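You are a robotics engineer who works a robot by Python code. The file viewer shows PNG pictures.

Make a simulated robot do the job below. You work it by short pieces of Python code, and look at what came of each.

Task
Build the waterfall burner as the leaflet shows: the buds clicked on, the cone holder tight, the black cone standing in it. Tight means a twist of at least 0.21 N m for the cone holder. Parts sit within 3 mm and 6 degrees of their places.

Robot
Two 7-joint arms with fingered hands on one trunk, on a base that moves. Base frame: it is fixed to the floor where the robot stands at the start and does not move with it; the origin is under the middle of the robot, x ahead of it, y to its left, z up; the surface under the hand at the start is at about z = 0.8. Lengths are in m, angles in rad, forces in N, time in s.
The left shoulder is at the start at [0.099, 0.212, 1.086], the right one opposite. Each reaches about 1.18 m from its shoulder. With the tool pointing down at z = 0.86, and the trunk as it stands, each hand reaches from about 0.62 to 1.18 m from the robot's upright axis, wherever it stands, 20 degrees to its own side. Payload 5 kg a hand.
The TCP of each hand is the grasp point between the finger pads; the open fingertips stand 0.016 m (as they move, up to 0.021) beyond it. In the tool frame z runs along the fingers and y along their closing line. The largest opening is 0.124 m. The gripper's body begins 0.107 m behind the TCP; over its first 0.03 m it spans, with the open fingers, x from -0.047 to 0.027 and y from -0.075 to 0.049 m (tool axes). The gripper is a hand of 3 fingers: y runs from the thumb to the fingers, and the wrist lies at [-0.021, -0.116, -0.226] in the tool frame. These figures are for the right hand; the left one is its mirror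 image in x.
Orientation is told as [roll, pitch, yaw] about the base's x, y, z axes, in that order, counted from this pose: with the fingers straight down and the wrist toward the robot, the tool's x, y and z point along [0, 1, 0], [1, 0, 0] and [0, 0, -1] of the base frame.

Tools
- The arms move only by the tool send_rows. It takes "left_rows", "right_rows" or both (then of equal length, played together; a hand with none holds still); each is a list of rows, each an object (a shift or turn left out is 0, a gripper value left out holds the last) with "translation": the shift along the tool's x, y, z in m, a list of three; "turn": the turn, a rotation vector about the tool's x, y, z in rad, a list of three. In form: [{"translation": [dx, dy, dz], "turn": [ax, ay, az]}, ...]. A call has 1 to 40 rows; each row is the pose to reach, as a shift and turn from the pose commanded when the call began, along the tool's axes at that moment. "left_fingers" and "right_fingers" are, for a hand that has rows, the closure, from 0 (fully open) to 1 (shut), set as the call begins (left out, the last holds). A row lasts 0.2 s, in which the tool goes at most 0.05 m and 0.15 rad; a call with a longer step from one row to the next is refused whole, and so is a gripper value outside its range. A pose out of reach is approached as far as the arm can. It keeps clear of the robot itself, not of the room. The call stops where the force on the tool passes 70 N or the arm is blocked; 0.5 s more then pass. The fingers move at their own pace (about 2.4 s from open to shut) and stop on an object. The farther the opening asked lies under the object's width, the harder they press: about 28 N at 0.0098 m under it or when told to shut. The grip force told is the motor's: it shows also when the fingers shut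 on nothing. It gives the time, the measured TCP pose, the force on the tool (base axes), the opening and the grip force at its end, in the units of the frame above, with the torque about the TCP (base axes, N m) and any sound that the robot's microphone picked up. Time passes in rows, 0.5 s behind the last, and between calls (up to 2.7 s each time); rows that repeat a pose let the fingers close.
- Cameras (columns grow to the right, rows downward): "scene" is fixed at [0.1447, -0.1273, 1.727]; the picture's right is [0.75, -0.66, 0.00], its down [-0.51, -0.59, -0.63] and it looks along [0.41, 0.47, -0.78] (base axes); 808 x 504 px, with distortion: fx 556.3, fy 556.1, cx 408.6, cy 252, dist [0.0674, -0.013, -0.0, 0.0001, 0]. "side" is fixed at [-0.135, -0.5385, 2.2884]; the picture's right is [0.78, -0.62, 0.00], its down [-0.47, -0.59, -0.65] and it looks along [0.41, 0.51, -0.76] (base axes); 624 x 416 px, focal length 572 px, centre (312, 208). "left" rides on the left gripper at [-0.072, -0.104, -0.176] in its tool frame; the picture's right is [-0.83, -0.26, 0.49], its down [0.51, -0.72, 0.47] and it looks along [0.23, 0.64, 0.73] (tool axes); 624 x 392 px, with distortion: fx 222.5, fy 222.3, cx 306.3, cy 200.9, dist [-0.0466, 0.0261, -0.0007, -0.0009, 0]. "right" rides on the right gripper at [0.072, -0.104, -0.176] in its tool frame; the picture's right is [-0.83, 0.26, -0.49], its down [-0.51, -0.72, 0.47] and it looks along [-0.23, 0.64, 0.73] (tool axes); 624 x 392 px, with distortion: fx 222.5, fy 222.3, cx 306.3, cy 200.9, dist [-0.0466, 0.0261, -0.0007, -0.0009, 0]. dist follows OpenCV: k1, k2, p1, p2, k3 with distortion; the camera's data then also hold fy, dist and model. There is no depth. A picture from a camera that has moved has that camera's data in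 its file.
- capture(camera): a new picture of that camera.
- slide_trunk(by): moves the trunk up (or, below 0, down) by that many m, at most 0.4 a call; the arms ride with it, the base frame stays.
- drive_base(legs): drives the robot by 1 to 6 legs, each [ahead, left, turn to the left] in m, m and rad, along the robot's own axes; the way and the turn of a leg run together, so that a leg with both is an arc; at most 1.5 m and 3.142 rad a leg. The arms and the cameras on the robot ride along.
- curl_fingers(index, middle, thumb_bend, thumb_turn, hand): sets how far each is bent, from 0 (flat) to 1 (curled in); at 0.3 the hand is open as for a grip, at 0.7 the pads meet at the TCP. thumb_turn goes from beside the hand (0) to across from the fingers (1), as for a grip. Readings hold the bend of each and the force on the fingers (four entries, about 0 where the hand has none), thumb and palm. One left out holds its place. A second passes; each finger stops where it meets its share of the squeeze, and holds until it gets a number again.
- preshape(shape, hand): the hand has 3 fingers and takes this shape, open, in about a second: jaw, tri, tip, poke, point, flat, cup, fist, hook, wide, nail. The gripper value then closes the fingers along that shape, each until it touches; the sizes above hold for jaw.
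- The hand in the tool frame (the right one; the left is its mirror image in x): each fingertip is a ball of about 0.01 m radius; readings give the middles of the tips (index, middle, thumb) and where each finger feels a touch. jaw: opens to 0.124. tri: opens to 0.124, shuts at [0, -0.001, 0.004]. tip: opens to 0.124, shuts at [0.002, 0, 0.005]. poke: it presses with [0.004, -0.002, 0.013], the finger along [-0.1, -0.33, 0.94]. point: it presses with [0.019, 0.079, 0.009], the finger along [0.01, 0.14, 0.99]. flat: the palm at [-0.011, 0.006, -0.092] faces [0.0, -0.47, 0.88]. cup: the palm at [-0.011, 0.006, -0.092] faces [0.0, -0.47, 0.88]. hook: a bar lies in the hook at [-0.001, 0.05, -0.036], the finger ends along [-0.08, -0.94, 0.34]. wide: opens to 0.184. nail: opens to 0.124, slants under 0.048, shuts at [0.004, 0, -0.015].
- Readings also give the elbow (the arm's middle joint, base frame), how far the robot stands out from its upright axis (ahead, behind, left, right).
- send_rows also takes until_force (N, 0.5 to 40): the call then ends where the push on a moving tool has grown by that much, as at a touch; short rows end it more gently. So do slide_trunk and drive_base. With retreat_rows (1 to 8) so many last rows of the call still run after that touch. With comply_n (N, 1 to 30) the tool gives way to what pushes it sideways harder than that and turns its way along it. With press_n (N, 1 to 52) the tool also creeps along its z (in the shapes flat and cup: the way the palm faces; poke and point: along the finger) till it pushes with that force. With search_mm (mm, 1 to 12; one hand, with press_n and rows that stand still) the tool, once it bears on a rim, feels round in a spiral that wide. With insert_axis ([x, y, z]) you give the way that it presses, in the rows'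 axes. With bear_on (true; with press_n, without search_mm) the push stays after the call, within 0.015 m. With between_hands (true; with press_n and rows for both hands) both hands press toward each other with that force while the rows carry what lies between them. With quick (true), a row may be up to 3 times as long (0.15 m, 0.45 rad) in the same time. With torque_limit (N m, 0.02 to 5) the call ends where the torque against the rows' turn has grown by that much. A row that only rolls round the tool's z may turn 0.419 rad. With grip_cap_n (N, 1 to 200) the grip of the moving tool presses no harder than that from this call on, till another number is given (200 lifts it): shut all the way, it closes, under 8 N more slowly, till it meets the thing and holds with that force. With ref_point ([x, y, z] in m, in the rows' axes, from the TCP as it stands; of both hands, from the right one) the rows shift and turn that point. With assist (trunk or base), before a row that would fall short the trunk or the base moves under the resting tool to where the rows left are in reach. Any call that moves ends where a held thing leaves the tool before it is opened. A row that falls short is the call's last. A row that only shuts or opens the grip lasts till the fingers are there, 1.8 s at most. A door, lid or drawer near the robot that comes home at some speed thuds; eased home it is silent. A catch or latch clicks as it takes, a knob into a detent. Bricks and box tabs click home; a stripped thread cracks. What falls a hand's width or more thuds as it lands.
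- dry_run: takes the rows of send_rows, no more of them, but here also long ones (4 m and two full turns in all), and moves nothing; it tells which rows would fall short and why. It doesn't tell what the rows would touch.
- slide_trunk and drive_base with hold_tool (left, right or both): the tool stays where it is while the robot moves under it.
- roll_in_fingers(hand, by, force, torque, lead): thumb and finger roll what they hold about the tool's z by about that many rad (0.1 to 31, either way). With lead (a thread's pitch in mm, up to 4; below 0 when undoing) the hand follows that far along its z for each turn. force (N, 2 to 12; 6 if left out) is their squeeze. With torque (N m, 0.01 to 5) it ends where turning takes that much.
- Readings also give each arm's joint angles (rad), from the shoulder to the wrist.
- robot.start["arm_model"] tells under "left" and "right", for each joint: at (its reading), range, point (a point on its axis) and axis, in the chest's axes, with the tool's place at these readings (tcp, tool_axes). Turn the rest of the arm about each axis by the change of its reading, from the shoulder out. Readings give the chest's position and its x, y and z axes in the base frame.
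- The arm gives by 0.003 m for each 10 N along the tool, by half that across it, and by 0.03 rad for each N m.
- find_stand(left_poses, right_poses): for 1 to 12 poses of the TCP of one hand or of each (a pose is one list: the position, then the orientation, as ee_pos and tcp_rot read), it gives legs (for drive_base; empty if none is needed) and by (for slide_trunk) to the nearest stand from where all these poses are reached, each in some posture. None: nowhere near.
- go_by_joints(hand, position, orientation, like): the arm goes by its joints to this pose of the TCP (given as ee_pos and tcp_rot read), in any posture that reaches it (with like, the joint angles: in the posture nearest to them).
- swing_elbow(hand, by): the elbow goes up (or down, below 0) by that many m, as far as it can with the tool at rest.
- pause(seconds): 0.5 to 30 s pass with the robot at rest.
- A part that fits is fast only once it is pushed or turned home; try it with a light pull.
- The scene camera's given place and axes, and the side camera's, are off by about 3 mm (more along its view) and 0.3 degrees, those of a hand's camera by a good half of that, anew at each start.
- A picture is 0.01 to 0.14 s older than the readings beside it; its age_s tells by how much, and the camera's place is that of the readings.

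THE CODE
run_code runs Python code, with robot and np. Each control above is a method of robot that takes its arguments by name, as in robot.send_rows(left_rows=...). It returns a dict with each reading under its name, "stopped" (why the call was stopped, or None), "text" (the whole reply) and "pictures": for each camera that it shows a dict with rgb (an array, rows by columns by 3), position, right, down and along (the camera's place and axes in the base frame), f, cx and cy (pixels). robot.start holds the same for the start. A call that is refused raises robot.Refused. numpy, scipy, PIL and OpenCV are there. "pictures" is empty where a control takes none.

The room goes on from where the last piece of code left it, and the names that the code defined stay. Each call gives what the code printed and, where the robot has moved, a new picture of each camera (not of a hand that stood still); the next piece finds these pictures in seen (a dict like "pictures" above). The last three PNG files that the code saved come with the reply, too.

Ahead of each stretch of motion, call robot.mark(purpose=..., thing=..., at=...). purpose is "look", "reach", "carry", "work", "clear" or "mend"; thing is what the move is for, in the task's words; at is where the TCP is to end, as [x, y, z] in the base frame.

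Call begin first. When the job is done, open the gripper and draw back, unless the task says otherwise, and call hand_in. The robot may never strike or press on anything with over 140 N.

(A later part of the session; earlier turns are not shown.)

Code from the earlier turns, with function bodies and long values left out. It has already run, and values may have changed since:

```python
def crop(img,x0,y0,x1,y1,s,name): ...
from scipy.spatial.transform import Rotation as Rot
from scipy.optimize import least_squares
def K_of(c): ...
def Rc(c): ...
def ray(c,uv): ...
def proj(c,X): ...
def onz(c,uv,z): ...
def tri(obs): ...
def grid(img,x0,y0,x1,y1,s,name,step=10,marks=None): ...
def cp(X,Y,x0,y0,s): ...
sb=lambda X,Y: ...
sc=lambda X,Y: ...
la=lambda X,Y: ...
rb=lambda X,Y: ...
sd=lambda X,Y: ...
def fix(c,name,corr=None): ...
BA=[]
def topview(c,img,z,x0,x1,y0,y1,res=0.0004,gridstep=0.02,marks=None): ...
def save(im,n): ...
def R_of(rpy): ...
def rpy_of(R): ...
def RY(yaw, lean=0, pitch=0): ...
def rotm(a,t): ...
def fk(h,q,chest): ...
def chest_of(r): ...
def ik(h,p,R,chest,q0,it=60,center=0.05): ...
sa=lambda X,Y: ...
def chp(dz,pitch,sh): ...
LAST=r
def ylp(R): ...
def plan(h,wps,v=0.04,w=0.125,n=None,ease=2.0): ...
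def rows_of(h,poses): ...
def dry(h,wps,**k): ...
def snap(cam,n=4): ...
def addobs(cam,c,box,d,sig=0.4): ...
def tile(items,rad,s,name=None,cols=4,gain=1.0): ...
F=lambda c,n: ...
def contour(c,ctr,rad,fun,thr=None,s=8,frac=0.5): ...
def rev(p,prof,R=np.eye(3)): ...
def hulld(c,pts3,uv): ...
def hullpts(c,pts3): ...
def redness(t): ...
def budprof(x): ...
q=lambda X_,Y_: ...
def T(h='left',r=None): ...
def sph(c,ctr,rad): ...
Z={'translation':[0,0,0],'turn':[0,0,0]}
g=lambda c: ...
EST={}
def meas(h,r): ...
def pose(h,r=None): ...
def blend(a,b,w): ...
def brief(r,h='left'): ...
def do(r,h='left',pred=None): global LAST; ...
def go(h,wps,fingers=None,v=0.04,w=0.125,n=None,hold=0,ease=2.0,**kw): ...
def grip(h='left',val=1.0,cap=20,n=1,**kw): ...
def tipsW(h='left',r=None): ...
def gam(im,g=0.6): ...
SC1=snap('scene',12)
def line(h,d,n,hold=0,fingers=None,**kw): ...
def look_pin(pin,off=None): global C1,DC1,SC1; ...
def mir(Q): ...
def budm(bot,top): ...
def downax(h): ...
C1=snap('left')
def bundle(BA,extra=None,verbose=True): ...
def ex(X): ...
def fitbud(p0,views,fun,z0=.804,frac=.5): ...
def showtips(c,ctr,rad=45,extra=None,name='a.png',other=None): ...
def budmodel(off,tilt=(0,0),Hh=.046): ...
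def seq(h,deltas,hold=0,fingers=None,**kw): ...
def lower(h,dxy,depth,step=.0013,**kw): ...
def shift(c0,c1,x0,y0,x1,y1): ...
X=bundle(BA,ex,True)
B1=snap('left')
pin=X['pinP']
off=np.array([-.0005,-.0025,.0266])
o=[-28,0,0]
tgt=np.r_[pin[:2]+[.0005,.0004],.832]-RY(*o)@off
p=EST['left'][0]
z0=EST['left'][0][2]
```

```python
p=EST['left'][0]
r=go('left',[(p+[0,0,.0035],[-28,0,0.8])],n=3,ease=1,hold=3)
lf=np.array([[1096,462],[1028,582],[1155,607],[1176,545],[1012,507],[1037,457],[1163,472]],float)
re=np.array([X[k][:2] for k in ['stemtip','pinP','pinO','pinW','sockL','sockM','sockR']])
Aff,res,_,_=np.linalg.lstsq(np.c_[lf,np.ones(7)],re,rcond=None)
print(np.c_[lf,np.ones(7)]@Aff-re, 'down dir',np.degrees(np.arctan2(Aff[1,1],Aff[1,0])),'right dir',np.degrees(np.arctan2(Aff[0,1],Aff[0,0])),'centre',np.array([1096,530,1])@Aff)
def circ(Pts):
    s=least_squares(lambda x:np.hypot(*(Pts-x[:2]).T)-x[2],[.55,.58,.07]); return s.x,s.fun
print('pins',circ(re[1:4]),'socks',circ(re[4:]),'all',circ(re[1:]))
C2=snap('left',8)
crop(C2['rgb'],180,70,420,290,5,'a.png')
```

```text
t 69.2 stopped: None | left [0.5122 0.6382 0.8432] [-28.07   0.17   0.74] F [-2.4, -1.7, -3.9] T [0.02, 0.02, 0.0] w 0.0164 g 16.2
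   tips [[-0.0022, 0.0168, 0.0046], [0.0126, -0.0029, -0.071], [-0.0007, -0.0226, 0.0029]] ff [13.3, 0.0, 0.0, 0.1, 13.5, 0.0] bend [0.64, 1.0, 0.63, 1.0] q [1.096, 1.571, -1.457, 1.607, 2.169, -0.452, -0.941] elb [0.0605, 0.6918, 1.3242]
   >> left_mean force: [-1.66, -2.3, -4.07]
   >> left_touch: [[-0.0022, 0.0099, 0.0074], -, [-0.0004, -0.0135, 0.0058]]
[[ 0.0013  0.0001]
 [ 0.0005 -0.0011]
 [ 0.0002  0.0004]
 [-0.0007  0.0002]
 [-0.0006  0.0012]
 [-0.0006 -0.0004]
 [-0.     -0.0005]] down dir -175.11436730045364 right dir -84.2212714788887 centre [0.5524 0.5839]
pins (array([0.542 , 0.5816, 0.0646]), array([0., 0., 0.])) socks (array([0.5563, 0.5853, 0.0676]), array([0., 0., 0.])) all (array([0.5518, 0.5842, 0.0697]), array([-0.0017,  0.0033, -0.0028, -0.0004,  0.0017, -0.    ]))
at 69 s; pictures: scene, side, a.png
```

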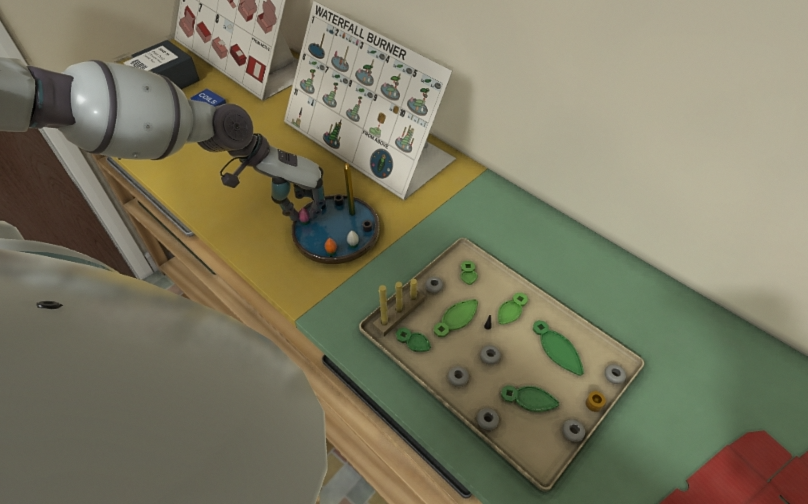

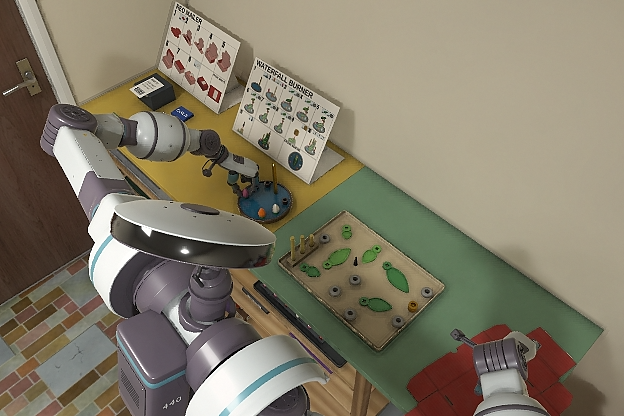

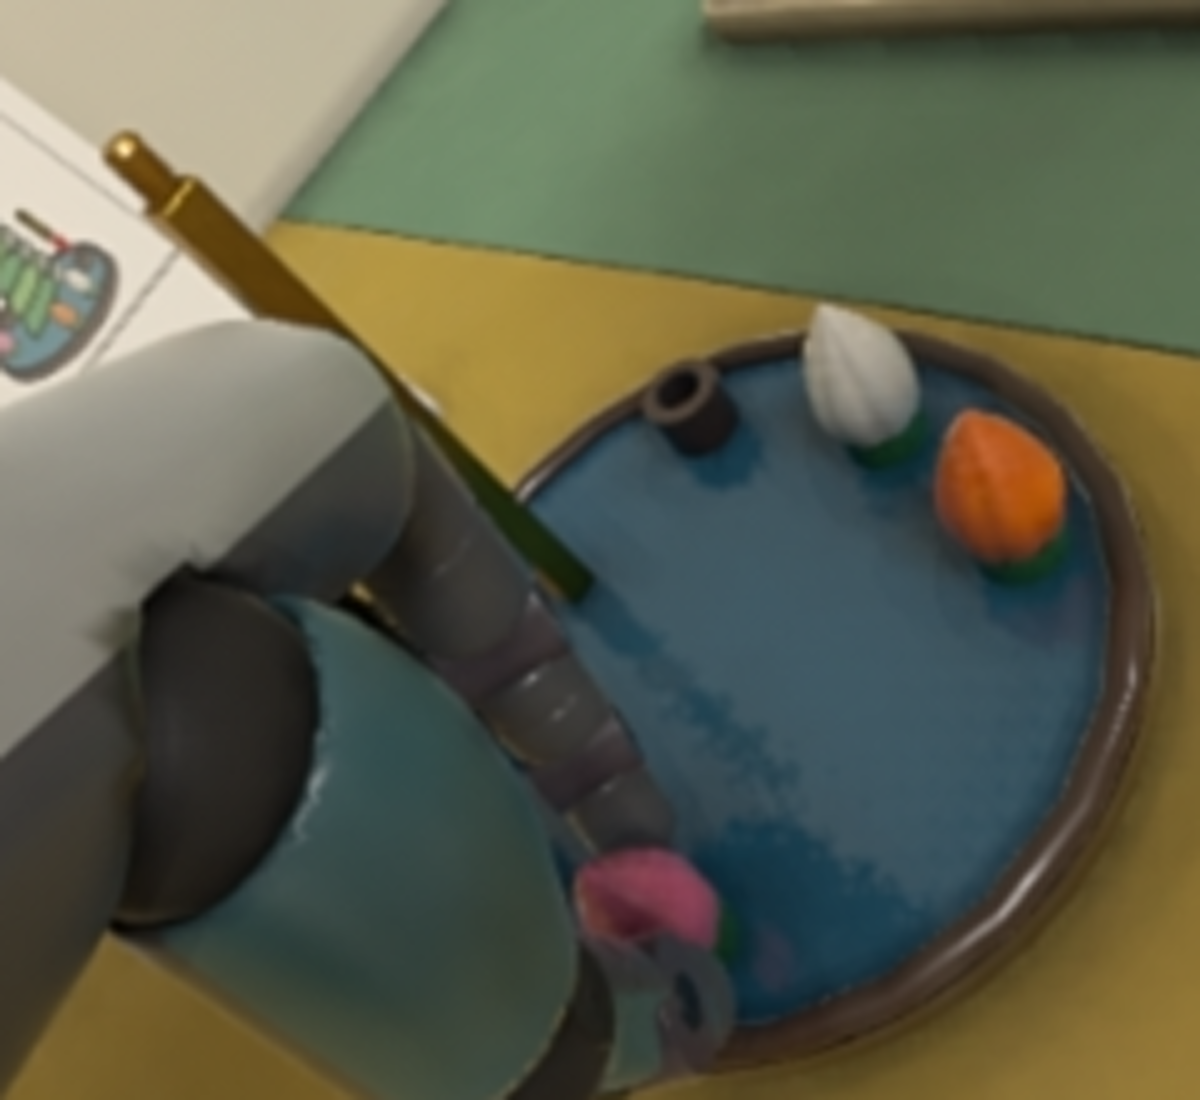

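```python
ch=chest_of(LAST); q=LAST['left_joint angles']
def ikpath(wps,q=None,center=0.0,verbose=True):
    q=np.array(LAST['left_joint angles'] if q is None else q); ch=chest_of(LAST); W=[np.r_[EST['left'][0],ylp(EST['left'][1])]]
    for nm,p,o in wps:
        w=np.r_[p,list(o)+[0]*(3-len(o))]; mg=9;em=0
        for t in np.linspace(0,1,13)[1:]:
            x=W[-1]*(1-t)+w*t
            q,e,m,el=ik('left',x[:3],RY(*x[3:]),ch,q,it=14,center=center); mg=min(mg,m); em=max(em,e)
        W.append(w); print(nm,'err %.4f margin %.2f'%(em,mg),q.round(2),'elbow',el.round(2))
st=[.6,.588]
ikpath([('P3',[.507,.156,.82],[0,26]),('stemhi',st+[.99],[-15,26]),('stemlo',st+[.83],[-15,26]),
('L1',[.696,.127,.82],[-10,26]),('hi',st+[.99],[-84,26]),('lo',st+[.84],[-84,26]),
('P4',[.49,.0675,.82],[-86,26]),('hi',st+[.99],[-50,26]),
('L2',[.55,.246,.82],[92,24]),('hi',st+[.99],[-84,24]),('lo',st+[.86],[-84,24]),
('P5',[.584,-.038,.82],[0,22]),('hi',st+[.99],[-15,22]),
('L3',[.552,.075,.82],[37,18]),('hi',st+[.99],[-84,18]),],center=0.02)
```

```text
P3 err 0.0000 margin 0.34 [ 0.75  1.12 -1.19  2.17  0.3  -0.71  1.52] elbow [0.16 0.63 1.14]
stemhi err 0.0000 margin 0.36 [ 1.1   1.49 -1.14  1.47  2.28 -0.84 -0.51] elbow [0.1  0.69 1.31]
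stemlo err 0.0000 margin 0.53 [ 0.75  1.29 -0.92  1.28  2.31 -0.77 -0.72] elbow [0.13 0.66 1.22]
L1 err 0.0000 margin 0.63 [ 0.96  0.83 -1.11  1.7   0.92 -0.66  0.79] elbow [0.27 0.54 1.1 ]
hi err 0.0000 margin 0.12 [ 1.33  1.04 -1.08  0.92  2.   -1.89 -1.4 ] elbow [0.28 0.61 1.23]
lo err 0.0000 margin 0.14 [ 1.28  0.89 -1.28  0.63  2.05 -1.76 -1.65] elbow [0.32 0.56 1.19]
P4 err 0.0000 margin 0.34 [ 1.1   0.76 -1.3   1.71  1.79 -1.12 -0.67] elbow [0.32 0.52 1.11]
hi err 0.0000 margin 0.54 [ 1.12  1.23 -0.93  1.15  2.16 -1.47 -0.96] elbow [0.19 0.65 1.24]
L2 err 0.0115 margin 0.00 [ 0.59  0.66 -0.89  2.07 -0.04 -2.01  2.51] elbow [0.18 0.48 0.98]
hi err 0.0000 margin 0.10 [ 1.25  1.03 -0.92  0.96  1.92 -1.9  -1.39] elbow [0.27 0.61 1.22]
lo err 0.0000 margin 0.13 [ 1.26  0.95 -1.21  0.74  2.03 -1.74 -1.61] elbow [0.3  0.58 1.19]
P5 err 0.0000 margin 0.43 [ 0.82  0.61 -1.13  1.99  0.27 -1.1   1.38] elbow [0.27 0.46 1.01]
hi err 0.0000 margin 0.44 [ 0.96  1.5  -0.98  1.52  2.18 -0.81 -0.46] elbow [0.09 0.69 1.31]
L3 err 0.0000 margin 0.30 [ 0.72  0.66 -1.12  2.13  0.01 -1.59  1.9 ] elbow [0.23 0.48 1.  ]
hi err 0.0000 margin 0.26 [ 1.3   1.12 -1.08  1.06  2.03 -1.75 -1.44] elbow [0.24 0.63 1.24]
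at 69 s; pictures: none, as the robot has not moved
```

```python
robot.mark(purpose='clear',thing='pink bud',at=[0.512,0.635,0.90])
r=grip(val=0.67,cap=None,n=1)
PIN=np.array([-.001,-.001,.0058])
o=[0,26,0]
tgt=np.r_[X['P3'][:2],.855]-RY(*o)@PIN
robot.mark(purpose='reach',thing='pebble 1',at=(tgt-[0,0,.04]).round(4).tolist())
p=EST['left'][0]
r=go('left',[(p+[0,0,.045],[-28]),([.515,.52,.96],[-22,6]),([.53,.33,.985],[-10,16]),([.515,.19,.94],[-2,24]),([tgt[0],tgt[1]+.002,.89],o),(tgt,o)],v=0.042,hold=1)
A4=snap('left'); S4=snap('scene',8)
crop(A4['rgb'],220,130,500,392,4,'a.png')
crop(S4['rgb'],280,150,400,275,8,'b.png')
```

```text
t 71.1 stopped: None | left [0.5122 0.6382 0.8433] [-28.07   0.11   0.74] F [-1.0, 0.8, 0.3] T [-0.04, 0.01, 0.0] w 0.0439 g 0.1
   tips [[-0.0008, 0.0312, 0.0053], [0.0141, -0.0041, -0.0594], [0.0, -0.0323, 0.0033]] ff [0.0, 0.0, 0.0, 0.0, 0.1, 0.0] bend [0.56, 0.94, 0.56, 1.0] q [1.096, 1.571, -1.457, 1.607, 2.169, -0.45, -0.941] elb [0.0596, 0.6892, 1.3236]
   >> left_mean force: [-0.41, -0.01, 0.06]
t 75.1 stopped: None | left [0.5088 0.159  0.861 ] [-0.09 25.95 -0.06] F [-0.6, -0.4, 0.5] T [0.02, -0.02, 0.0] w 0.0439 g 0.1
   tips [[-0.0008, 0.0312, 0.0053], [0.0141, -0.004, -0.0574], [0.0005, -0.0311, 0.0036]] ff [0.0, 0.0, 0.0, 0.0, 0.2, 0.1] bend [0.56, 0.93, 0.56, 1.0] q [0.888, 1.171, -1.278, 2.232, 0.354, -0.737, 1.552] elb [0.1694, 0.6382, 1.1745]
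at 75 s; pictures: scene, left, side, a.png, b.png
```

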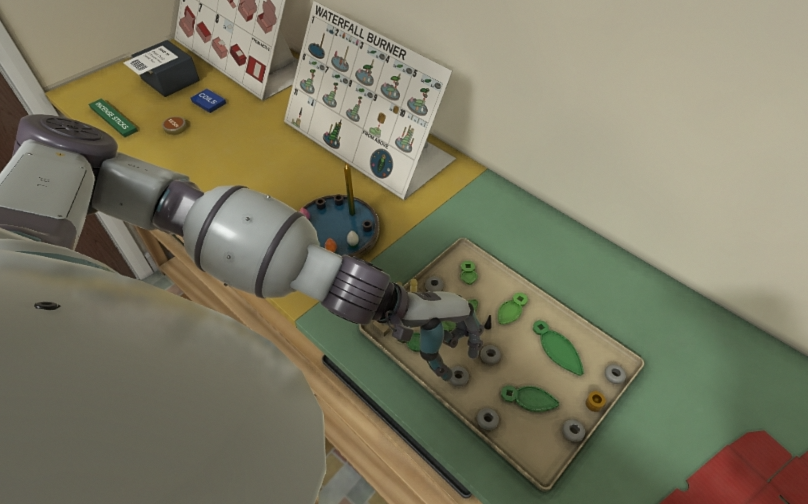

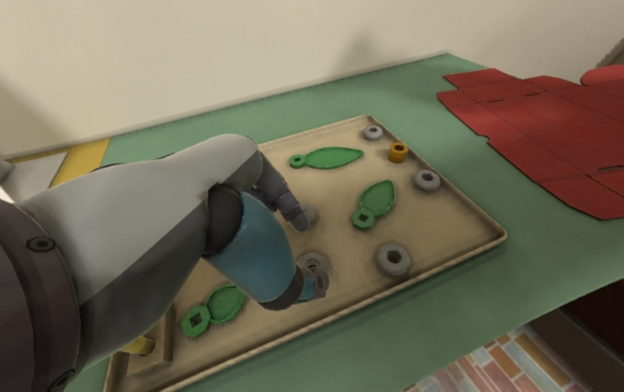

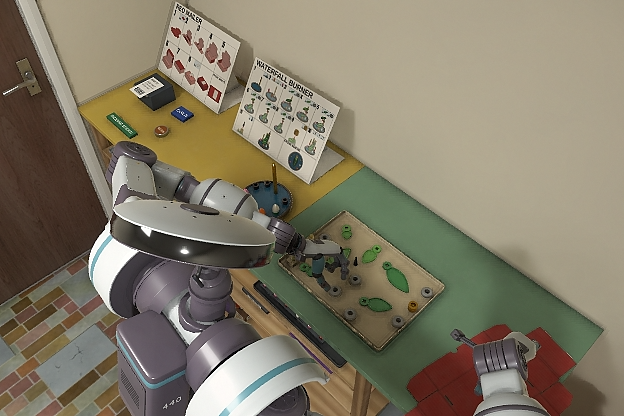

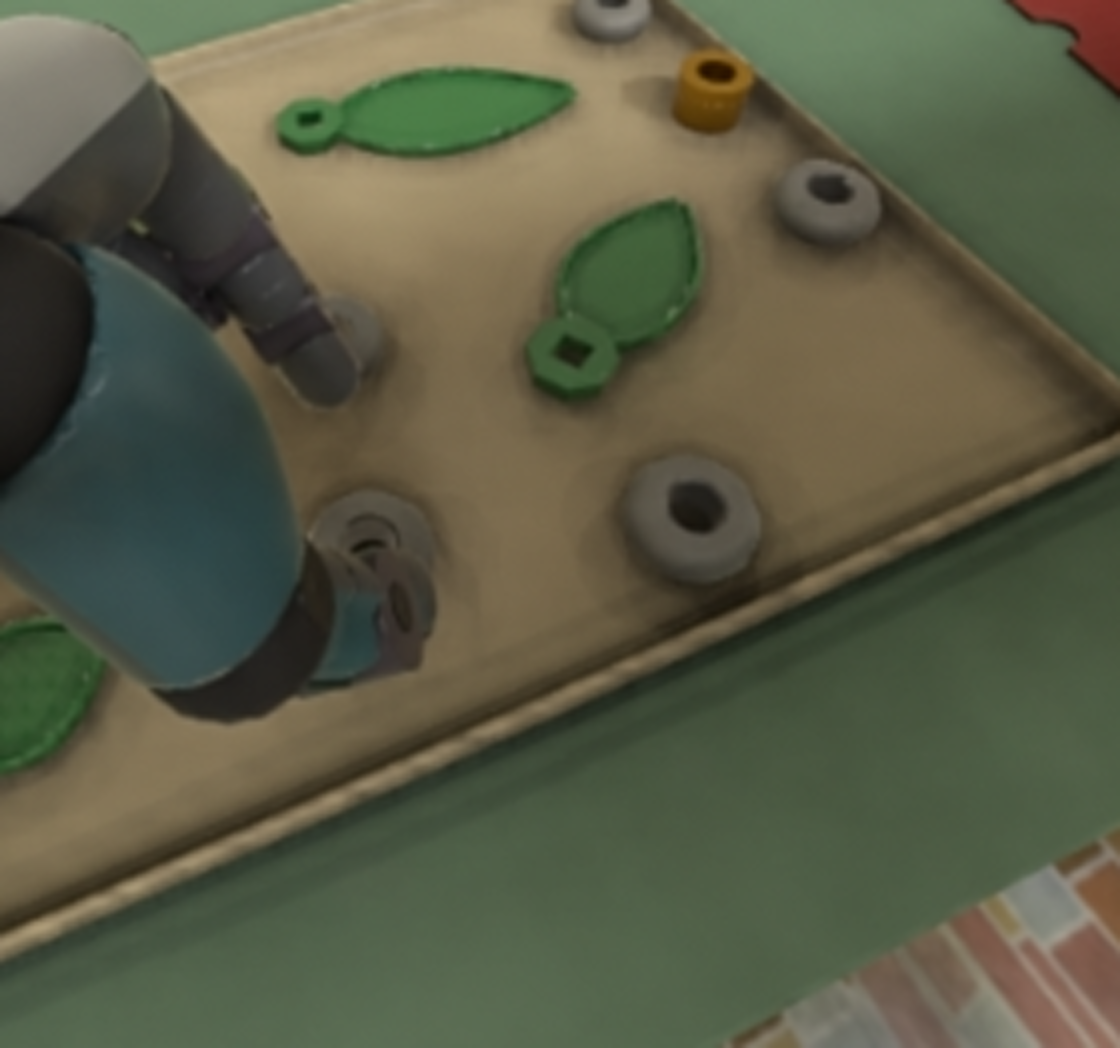

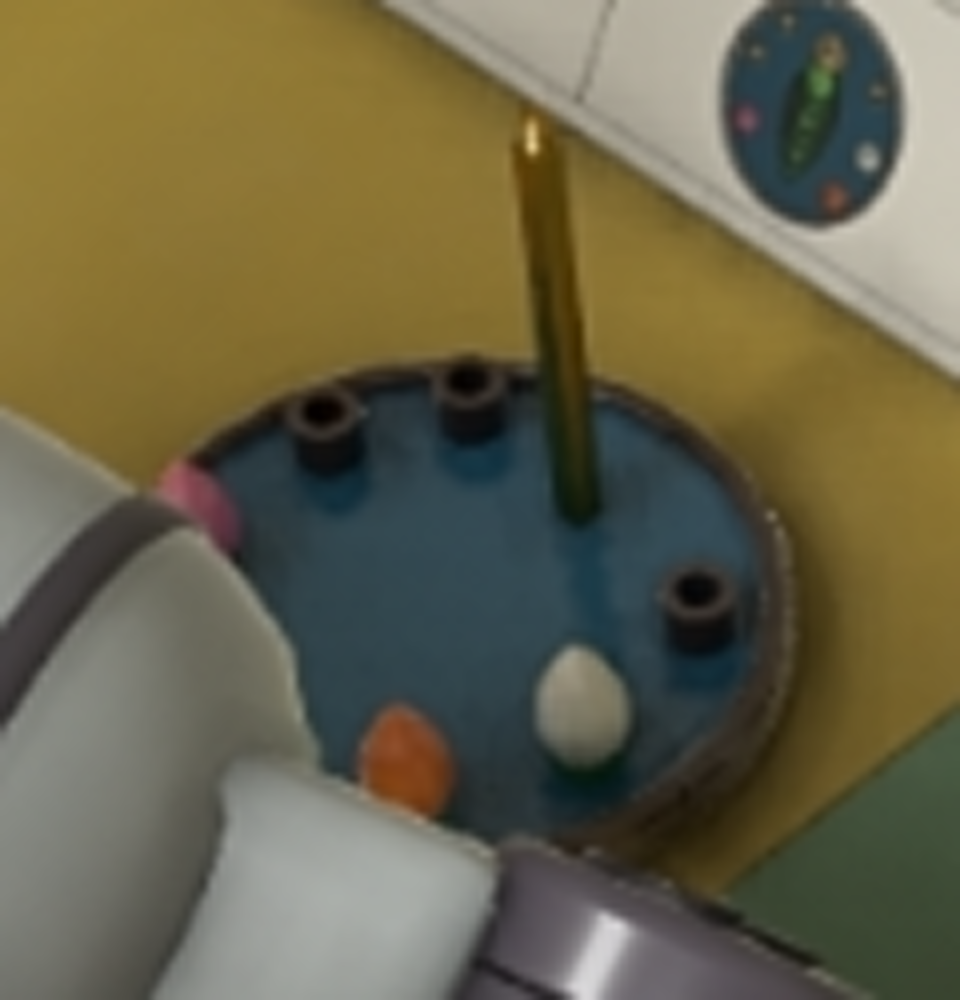

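```python
addobs('left',A4,(220,130,4),dict(L1=(309,118),L3=(573,351),P4=(697,504),P5=(829,186),holder=(715,70)),0.35)
addobs('left',C2,(180,70,5),dict(sockR=(683,390)),0.35)
X=bundle(BA,ex,False); print({k:X[k] for k in ['P3','L1','stemtip','sockR']})
PEB=[(.012,0),(.0165,.0035),(.018,.008),(.0165,.0125),(.012,.016)]
tgt=np.r_[X['P3'][:2],.826]-RY(*o)@PIN
d=tgt-EST['left'][0]; print(d)
r=seq('left',[[d[0]*.6,d[1]*.6,d[2]*.12]]+[[d[0],d[1],d[2]*k] for k in (.3,.47,.64,.8,.92,1)]+[[d[0],d[1],d[2]-.0017*k] for k in range(1,10)],until_force=3)
B0=snap('left')
c=F(B0,'left')
showtips(c,np.r_[X['P3'][:2],.815],extra=np.vstack([hullpts(c,rev(np.r_[X['P3'][:2],.8045],PEB)),rev(X['P3'],[(.0065,0)])[::2]]))
print(tipsW())
```

```text
{'scene': array([-0.0012,  0.0019,  0.0041,  0.0047, -0.0001,  0.005 ]), 'side': array([ 0.0002, -0.0001,  0.0012, -0.002 , -0.0016,  0.0004]), 'left': array([ 0.0014,  0.0015,  0.003 ,  0.0029, -0.    , -0.0003]), 'right': array([ 0.0021,  0.0005, -0.0024,  0.0023, -0.0019, -0.0001])} rms 0.5069378668060915
{'P3': array([0.507 , 0.1559, 0.8185]), 'L1': array([0.6962, 0.1266, 0.812 ]), 'stemtip': array([0.6001, 0.5879, 0.9612]), 'sockR': array([0.6001, 0.5336, 0.829 ])}
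[-0.0003  0.     -0.0296]
t 78.6 stopped: stopped in row 15 (left hand): the force on the tool changed by as much as was asked; the commanded pose now lies on the row's line, as far along as the tool got | left [0.5088 0.1589 0.8206] [-0.09 25.84 -0.06] F [-0.3, 0.3, 0.4] T [0.01, 0.0, -0.02] w 0.044 g 0.1
   tips [[-0.0008, 0.0312, 0.0053], [0.0141, -0.004, -0.0574], [0.0005, -0.0311, 0.0036]] ff [0.0, 0.1, 0.0, 0.0, 0.4, 0.0] bend [0.56, 0.93, 0.56, 1.0] q [0.827, 1.134, -1.274, 2.166, 0.288, -0.695, 1.564] elb [0.1683, 0.6314, 1.154]
   >> left_touch: [-, -, [0.0081, -0.0329, 0.015]]
   >> stopped in row 15 (left hand): the force on the tool changed by as much as was asked; the commanded pose now lies on the row's line, as far along as the tool got
[[0.54   0.1558 0.8162]
 [0.5048 0.1966 0.8661]
 [0.4777 0.1578 0.8171]]
at 79 s; pictures: scene, left, side, a.png
```

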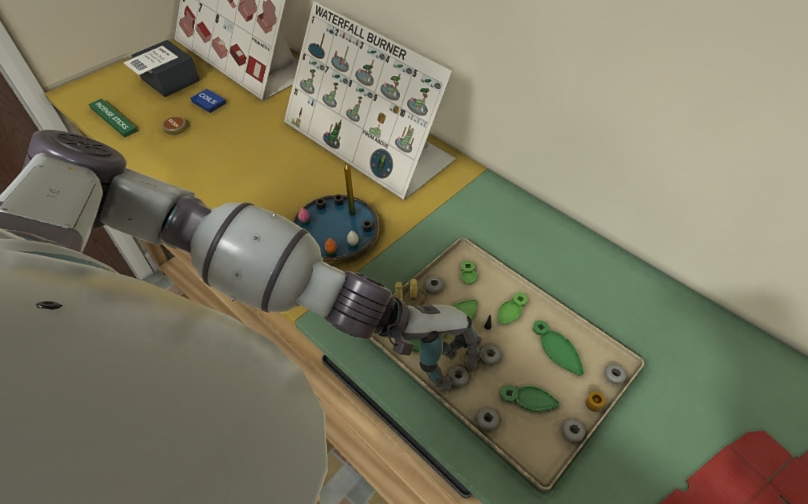

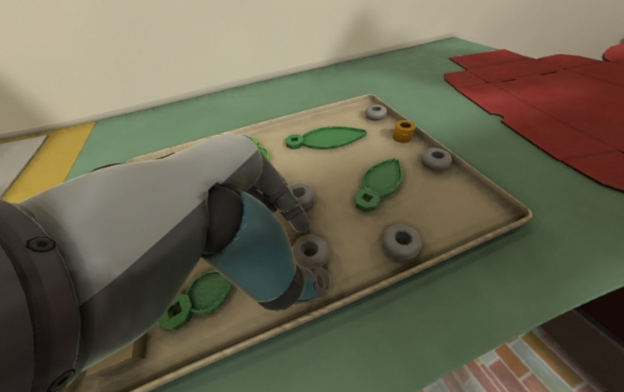

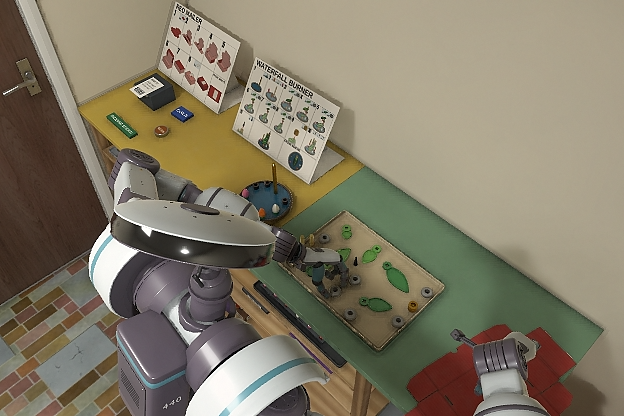

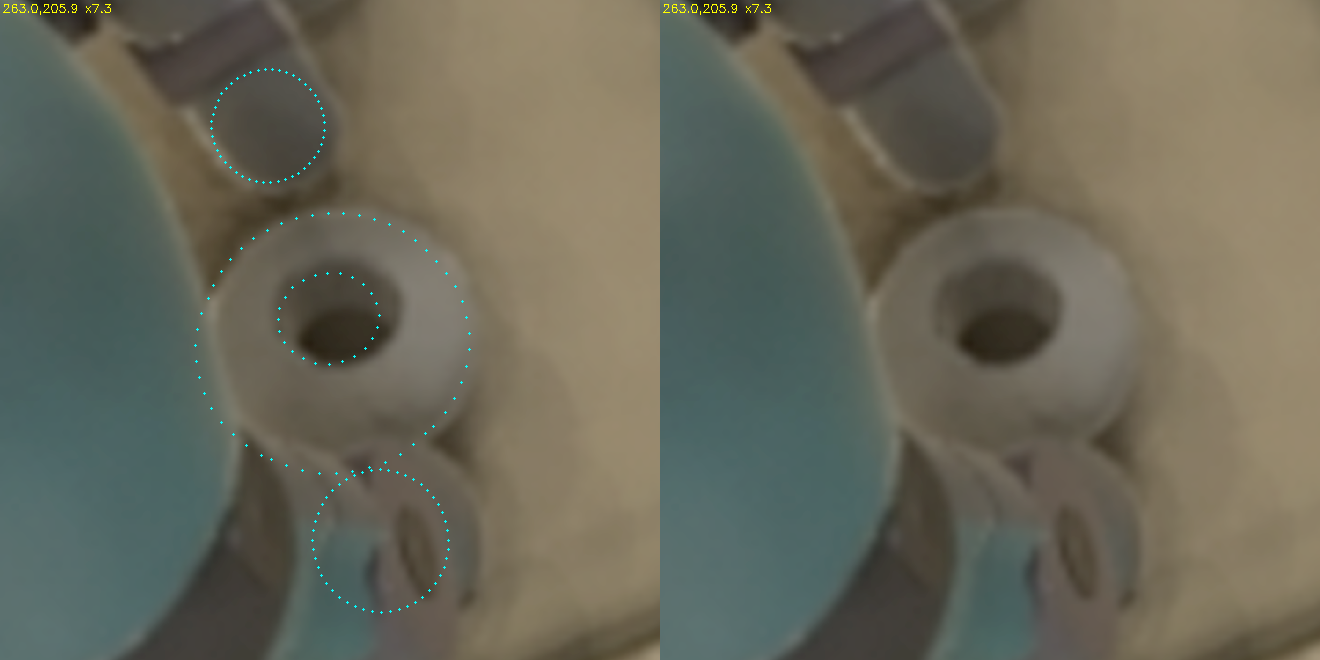

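```python
CT=[]
def snap(cam,n=4):
    cs_=[robot.capture(camera=cam)['pictures'][cam] for i in range(n)]
    c=dict(cs_[-1]); c['rgb']=np.mean([k['rgb'].astype(np.float32) for k in cs_],0).round().astype(np.uint8)
    if cam=='left':
        p,R=meas('left',LAST); CT.append(np.r_[R.T@(c['position']-p),Rot.from_matrix(Rc(c)@R).as_rotvec()]); c['est']=EST['left']
    return c
CT+= [np.array(v) for v in [[-0.0724,-0.1045,-0.1746,0.5526,0.8547,2.515],[-0.0727,-0.1057,-0.1763,0.5544,0.8534,2.5166],[-0.0714,-0.1048,-0.1766,0.5549,0.8544,2.5158]]]
def toolcam(c):
    m=np.mean(CT,0); d=dict(c); d['position']=m[:3]; d['right'],d['down'],d['along']=Rot.from_rotvec(m[3:]).as_matrix()
    return fix(d,'left')
B0=snap('left')
r=seq('left',[[0,-.001,.0003]],hold=2,fingers=1.0,grip_cap_n=16)
B1=snap('left'); print(np.array(CT))
def pebpts(ctr,up):
    up=np.array(up)/np.linalg.norm(up); Rr=Rot.align_vectors([up],[[0,0,1]])[0].as_matrix()
    return rev(ctr,[(r_,z-.008) for r_,z in PEB],Rr), rev(ctr,[(.0075,.008)],Rr)[::2], rev(ctr,[(.006,-.008)],Rr)[::2]
p,R=EST['left']; up=R.T@[0,0,1]
ctr=PIN-up*((p+R@PIN)[2]-.8116); print(ctr)
tc=toolcam(B1); a,b,b2=pebpts(ctr,up)
save(gam(tile([(toolcam(B0),ctr,None),(tc,ctr,np.vstack([hullpts(tc,a),b,b2]))],36,9,None),.7),'a.png')
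```

```text
t 79.7 stopped: None | left [0.5095 0.1574 0.8219] [-0.09 25.95 -0.06] F [1.1, -0.5, 0.8] T [0.01, 0.0, -0.04] w 0.0295 g 15.5
   tips [[-0.0018, 0.0238, 0.0055], [0.0118, -0.0035, -0.0581], [-0.0009, -0.023, 0.0033]] ff [6.9, 0.1, 0.1, 0.0, 6.2, 0.0] bend [0.6, 0.94, 0.61, 1.0] q [0.827, 1.131, -1.274, 2.168, 0.286, -0.698, 1.566] elb [0.1672, 0.6284, 1.1544]
   >> left_mean force: [-0.11, 0.17, 0.55]
   >> left_touch: [[-0.0005, 0.0178, 0.0077], -, [0.0, -0.0159, 0.0073]]
[[-0.0724 -0.1045 -0.1746  0.5526  0.8547  2.515 ]
 [-0.0727 -0.1057 -0.1763  0.5544  0.8534  2.5166]
 [-0.0714 -0.1048 -0.1766  0.5549  0.8544  2.5158]
 [-0.0725 -0.1022 -0.1761  0.5521  0.8498  2.517 ]
 [-0.0728 -0.1031 -0.1758  0.5587  0.8507  2.5143]]
[ 0.0012 -0.001   0.0103]
at 80 s; pictures: scene, left, side, a.png
```

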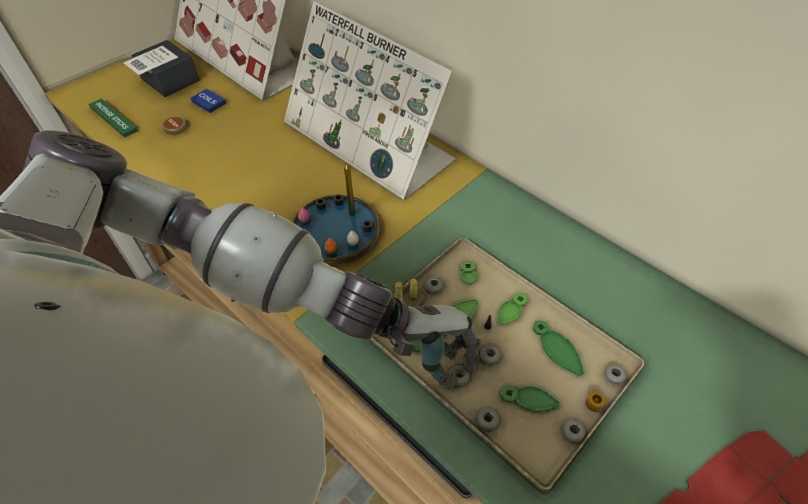

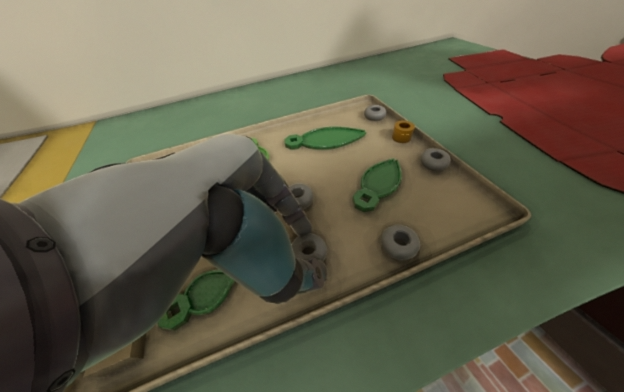

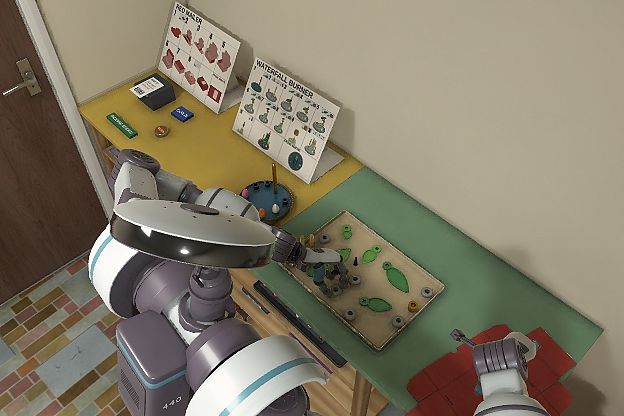

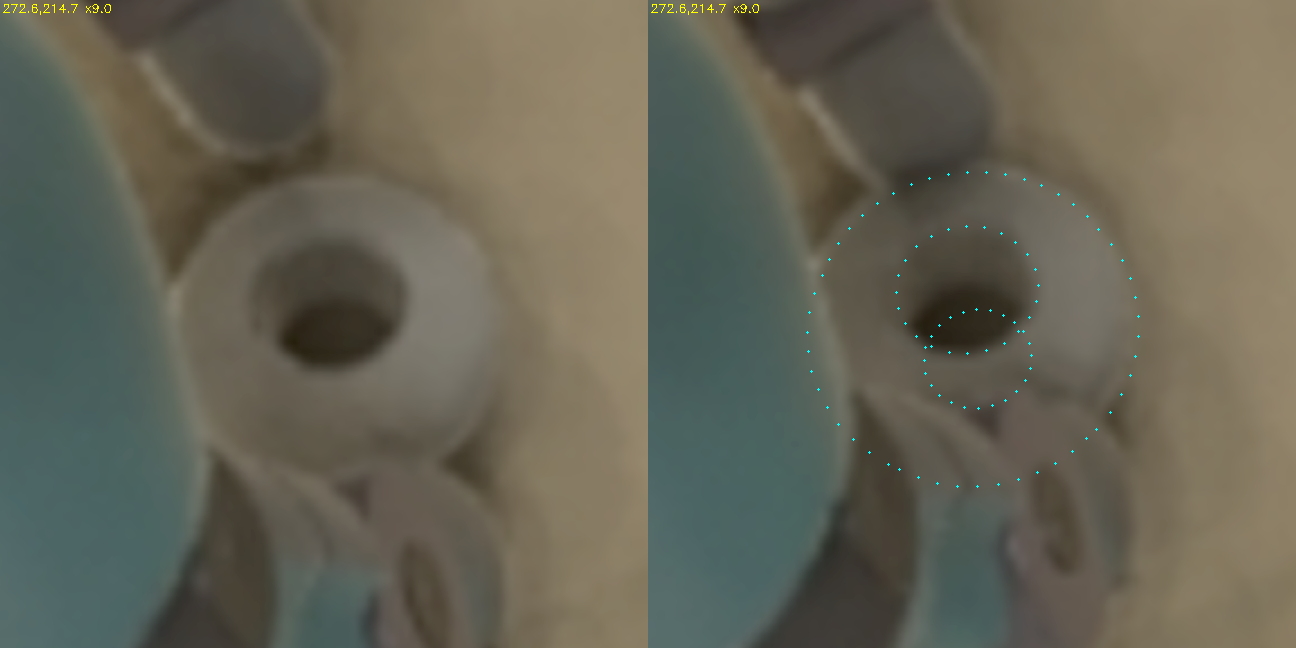

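```python
off=np.array([.0005,.0005,.0103]); upT=up.copy()
o=[-35,26,0]; ST=np.array([.6001,.5879])
tgt=np.r_[ST,.979]-RY(*o)@off
robot.mark(purpose='carry',thing='pebble 1',at=(tgt-[0,0,.154]).round(4).tolist())
p=EST['left'][0]
r=go('left',[(p+[0,0,.04],[0,26]),([.535,.23,.96],[-8,26]),([.575,.42,1.005],[-24,26]),([tgt[0]-.002,tgt[1]-.02,1.0],o),(tgt,o)],v=0.04,hold=1)
def stempts(yaw=186,w=.004,z1=.950,zt=.9635,z0=.817):
    Rz=Rot.from_euler('z',yaw,degrees=True).as_matrix()
    cs_=np.array([[w,w,0],[w,-w,0],[-w,-w,0],[-w,w,0]])@Rz.T
    pts=[np.r_[ST,z]+c_ for z in np.linspace(z0,z1,14) for c_ in cs_]
    return np.vstack([pts,[np.r_[ST,zt]]])
def look_stem(part=None,zc=None,rad=45):
    global C1,SC1
    C1=snap('left'); SC1=snap('scene',8)
    p,R=EST['left']; ctr=p+R@off if zc is None else np.r_[ST,zc]
    c=F(SC1,'scene'); c3=F(C1,'left'); pts=stempts()
    if part is not None: pts=np.vstack([pts,part@R.T+p])
    im=tile([(c,ctr,pts,rad*.6),(c3,ctr,pts,rad),(c,ctr,None,rad*.6),(c3,ctr,None,rad)],rad,300/rad,None,cols=2)
    save(gam(im,.7),'a.png'); print('part centre - stem',(p+R@off)-np.r_[ST,0])
a,b,b2=pebpts(off,upT)
look_stem(np.vstack([b,rev(off,[(.0175,0)],Rot.align_vectors([upT],[[0,0,1]])[0].as_matrix())[::2]]))
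```

```text
t 80.9 stopped: stopped in row 4 (left hand): the held thing left the tool; the commanded pose is now the measured one | left [0.5111 0.1601 0.8612] [-0.08 25.84 -0.19] F [0.4, 0.0, -0.8] T [-0.02, 0.02, 0.01] w 0.0057 g 0.0
   tips [[-0.0035, 0.0146, 0.0053], [0.0125, -0.0046, -0.0565], [-0.0002, -0.0135, 0.0037]] ff [0.0, 0.0, 0.1, 0.0, 0.0, 0.0] bend [0.65, 0.93, 0.69, 1.0] q [0.853, 1.168, -1.237, 2.234, 0.358, -0.742, 1.536] elb [0.167, 0.6384, 1.1722]
   >> stopped in row 4 (left hand): the held thing left the tool; the commanded pose is now the measured one
part centre - stem [-0.0885 -0.4318  0.8517]
at 81 s; pictures: scene, left, side, a.png
```

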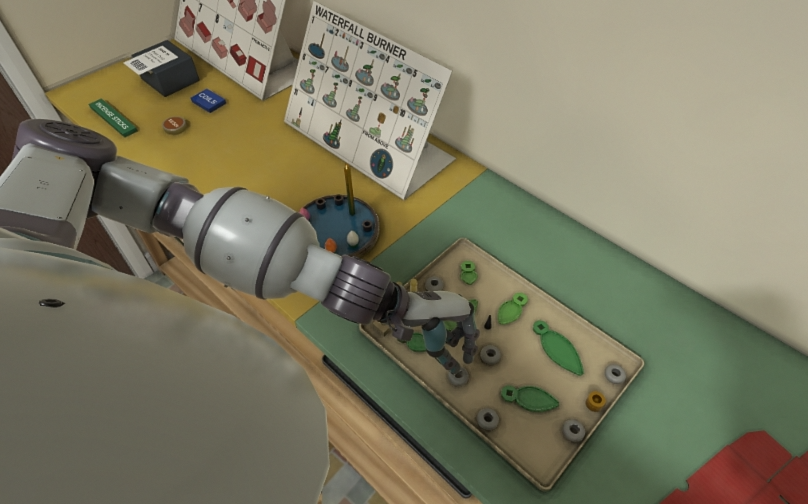

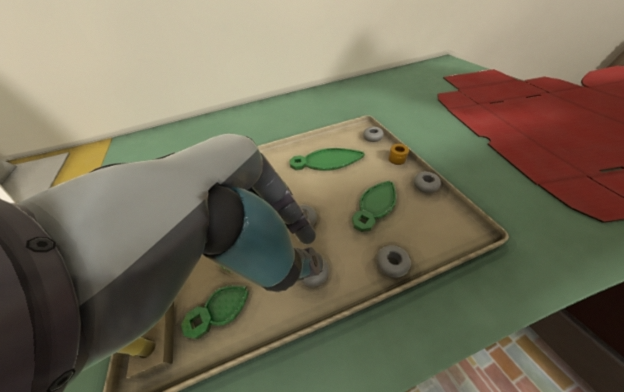

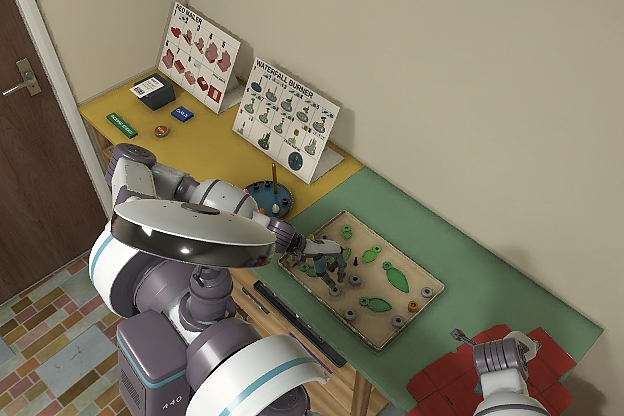

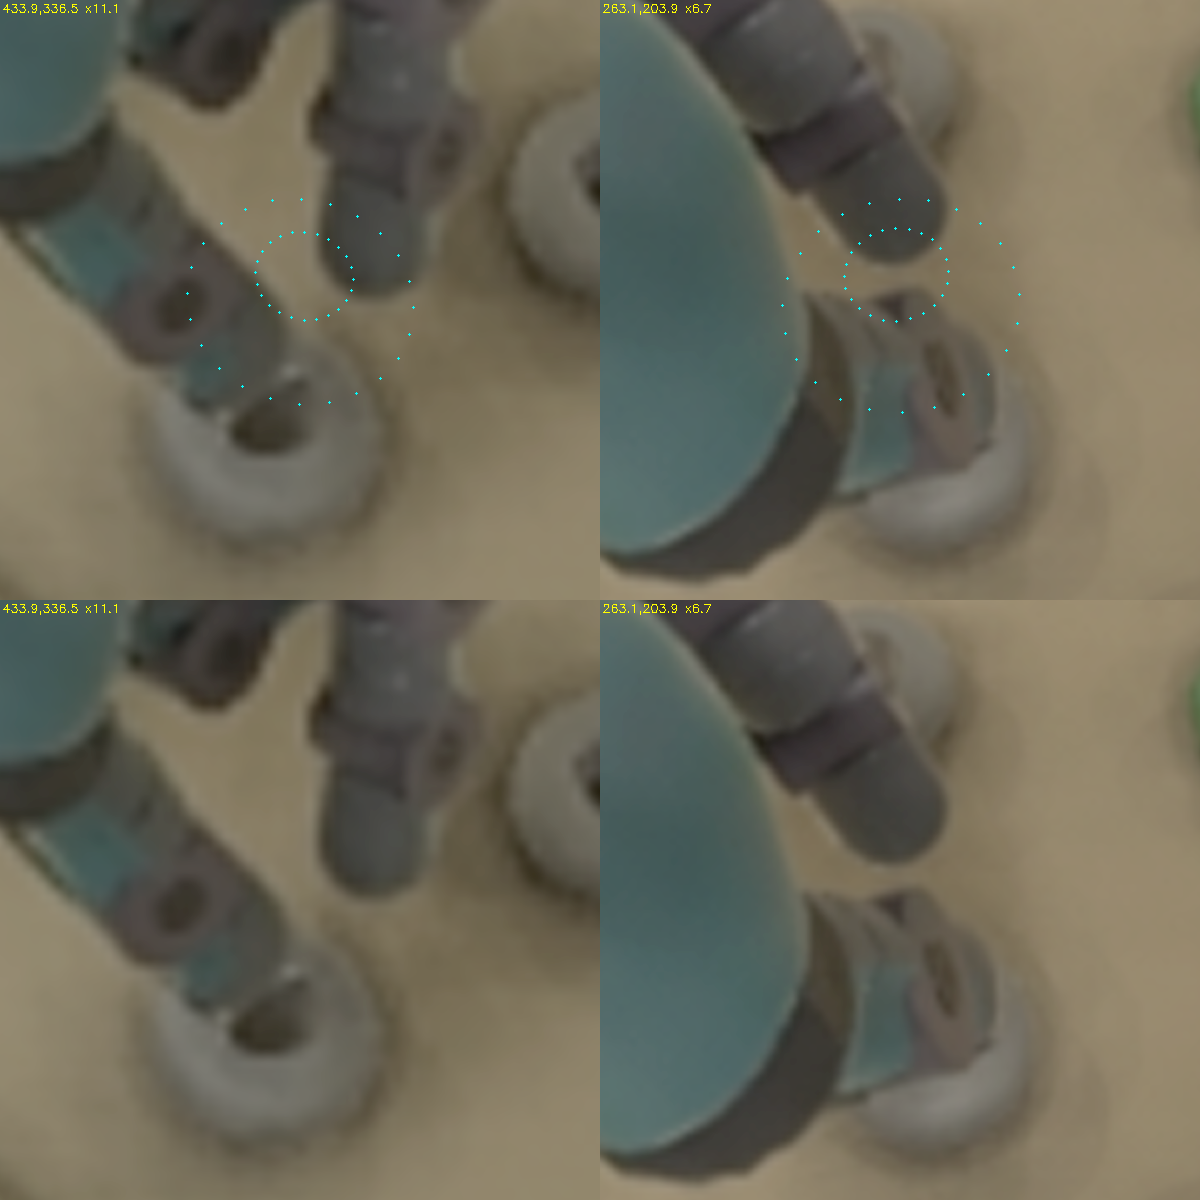

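```python
robot.mark(purpose='mend',thing='pebble 1',at=[0.508,0.155,0.805])
r=do(robot.preshape(shape='nail',hand='left'),'left',EST['left'])
p=EST['left'][0]
r=go('left',[([.5085,.1565,.848],[0,26])],fingers=0.62,n=8,hold=1)
A5=snap('left'); S5=snap('scene',8)
tw=tipsW(); print(tw)
c=F(A5,'left'); s=F(S5,'scene')
save(gam(tile([(c,tw[[0,2]].mean(0),np.vstack([sph(c,t,.008) for t in tw]),60),(s,tw[[0,2]].mean(0),np.vstack([sph(s,t,.008) for t in tw]),45)],60,5.5,None),.7),'a.png')
```

```text
t 81.8 stopped: None | left [0.5098 0.1588 0.8594] [-0.08 25.84 -0.19] F [-1.2, -0.2, -0.4] T [0.01, 0.02, 0.05] w 0.114 g 0.0
   tips [[-0.0006, 0.0658, 0.005], [0.0125, -0.0046, -0.0565], [0.0001, -0.0694, 0.0026]] ff [0.1, 0.0, 0.0, 0.0, 0.0, 0.0] bend [0.33, 0.93, 0.32, 0.97] q [0.852, 1.166, -1.237, 2.232, 0.356, -0.742, 1.536] elb [0.167, 0.6384, 1.1722]
t 85.2 stopped: None | left [0.509  0.1559 0.849 ] [-0.08 25.84 -0.19] F [-0.6, -0.3, 0.8] T [0.0, 0.01, -0.03] w 0.0481 g 0.0
   tips [[-0.0028, 0.0328, -0.0149], [0.0125, -0.0046, -0.0565], [-0.0034, -0.0342, -0.0164]] ff [0.1, 0.0, 0.1, 0.0, 0.1, 0.0] bend [0.65, 0.93, 0.45, 1.0] q [0.833, 1.152, -1.237, 2.217, 0.332, -0.737, 1.543] elb [0.1677, 0.6369, 1.1648]
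[[0.5415 0.1602 0.8632]
 [0.5041 0.1921 0.8938]
 [0.4745 0.1603 0.8647]]
at 85 s; pictures: scene, left, side, a.png
```

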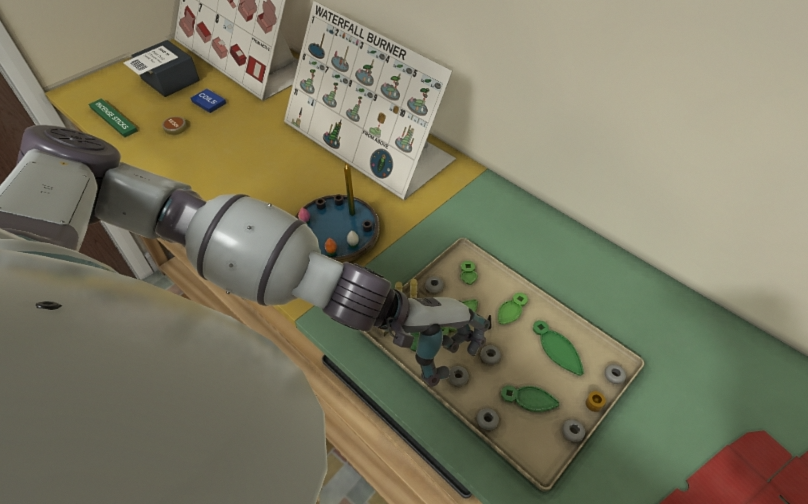

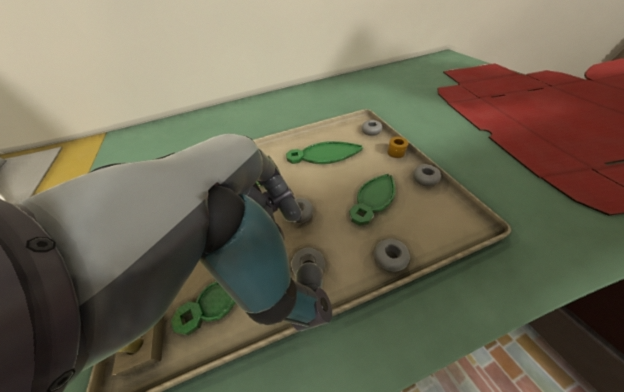

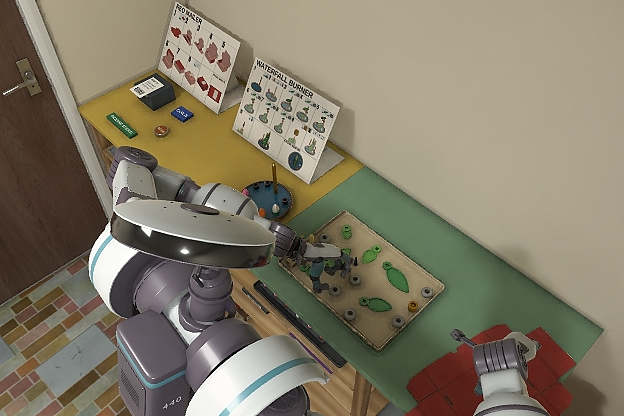

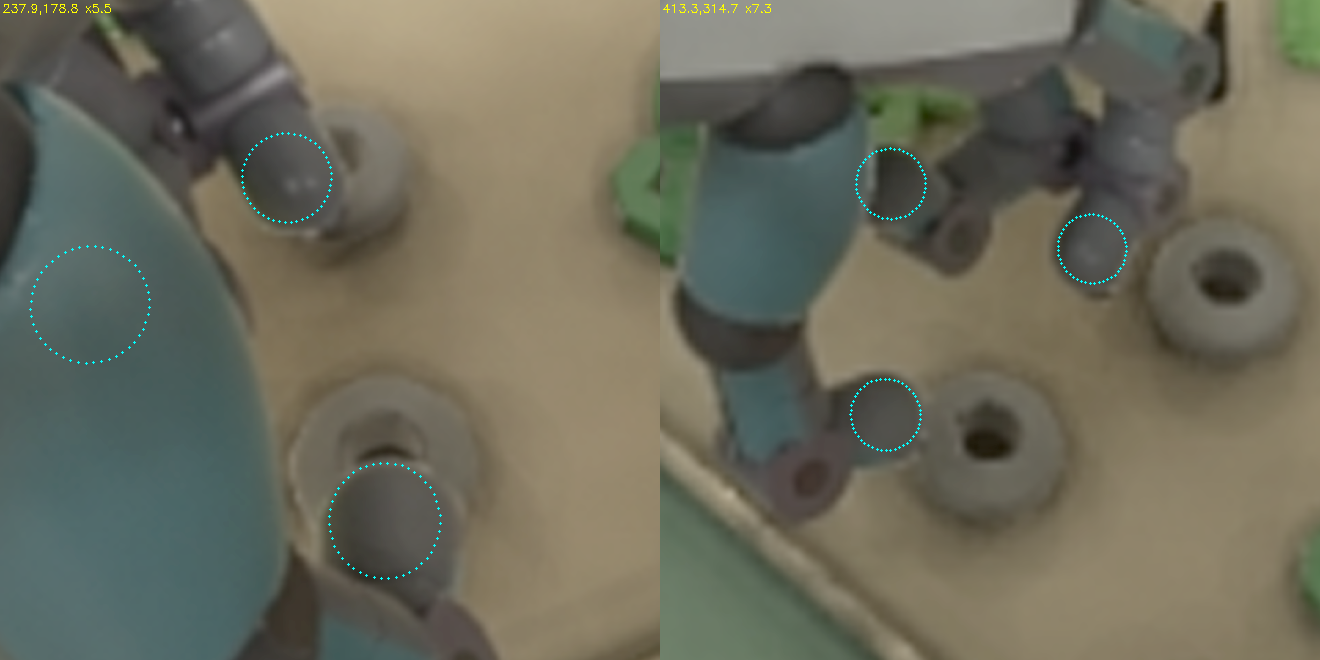

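```python
D5=snap('side',8); d5=F(D5,'side')
p,R=EST['left']
th=p+R@np.array([-.003,-.05,-.02])
save(gam(tile([(c,th,None,45),(s,th,None,24),(d5,th,None,18)],45,5,None,cols=3),.65),'a.png')
ix=p+R@np.array([-.003,.035,-.02])
save(gam(tile([(c,ix,None,30),(s,ix,None,20),(d5,ix,None,15)],45,5,None,cols=3),.65),'b.png')
```

```text
at 85 s; pictures: a.png, b.png
```

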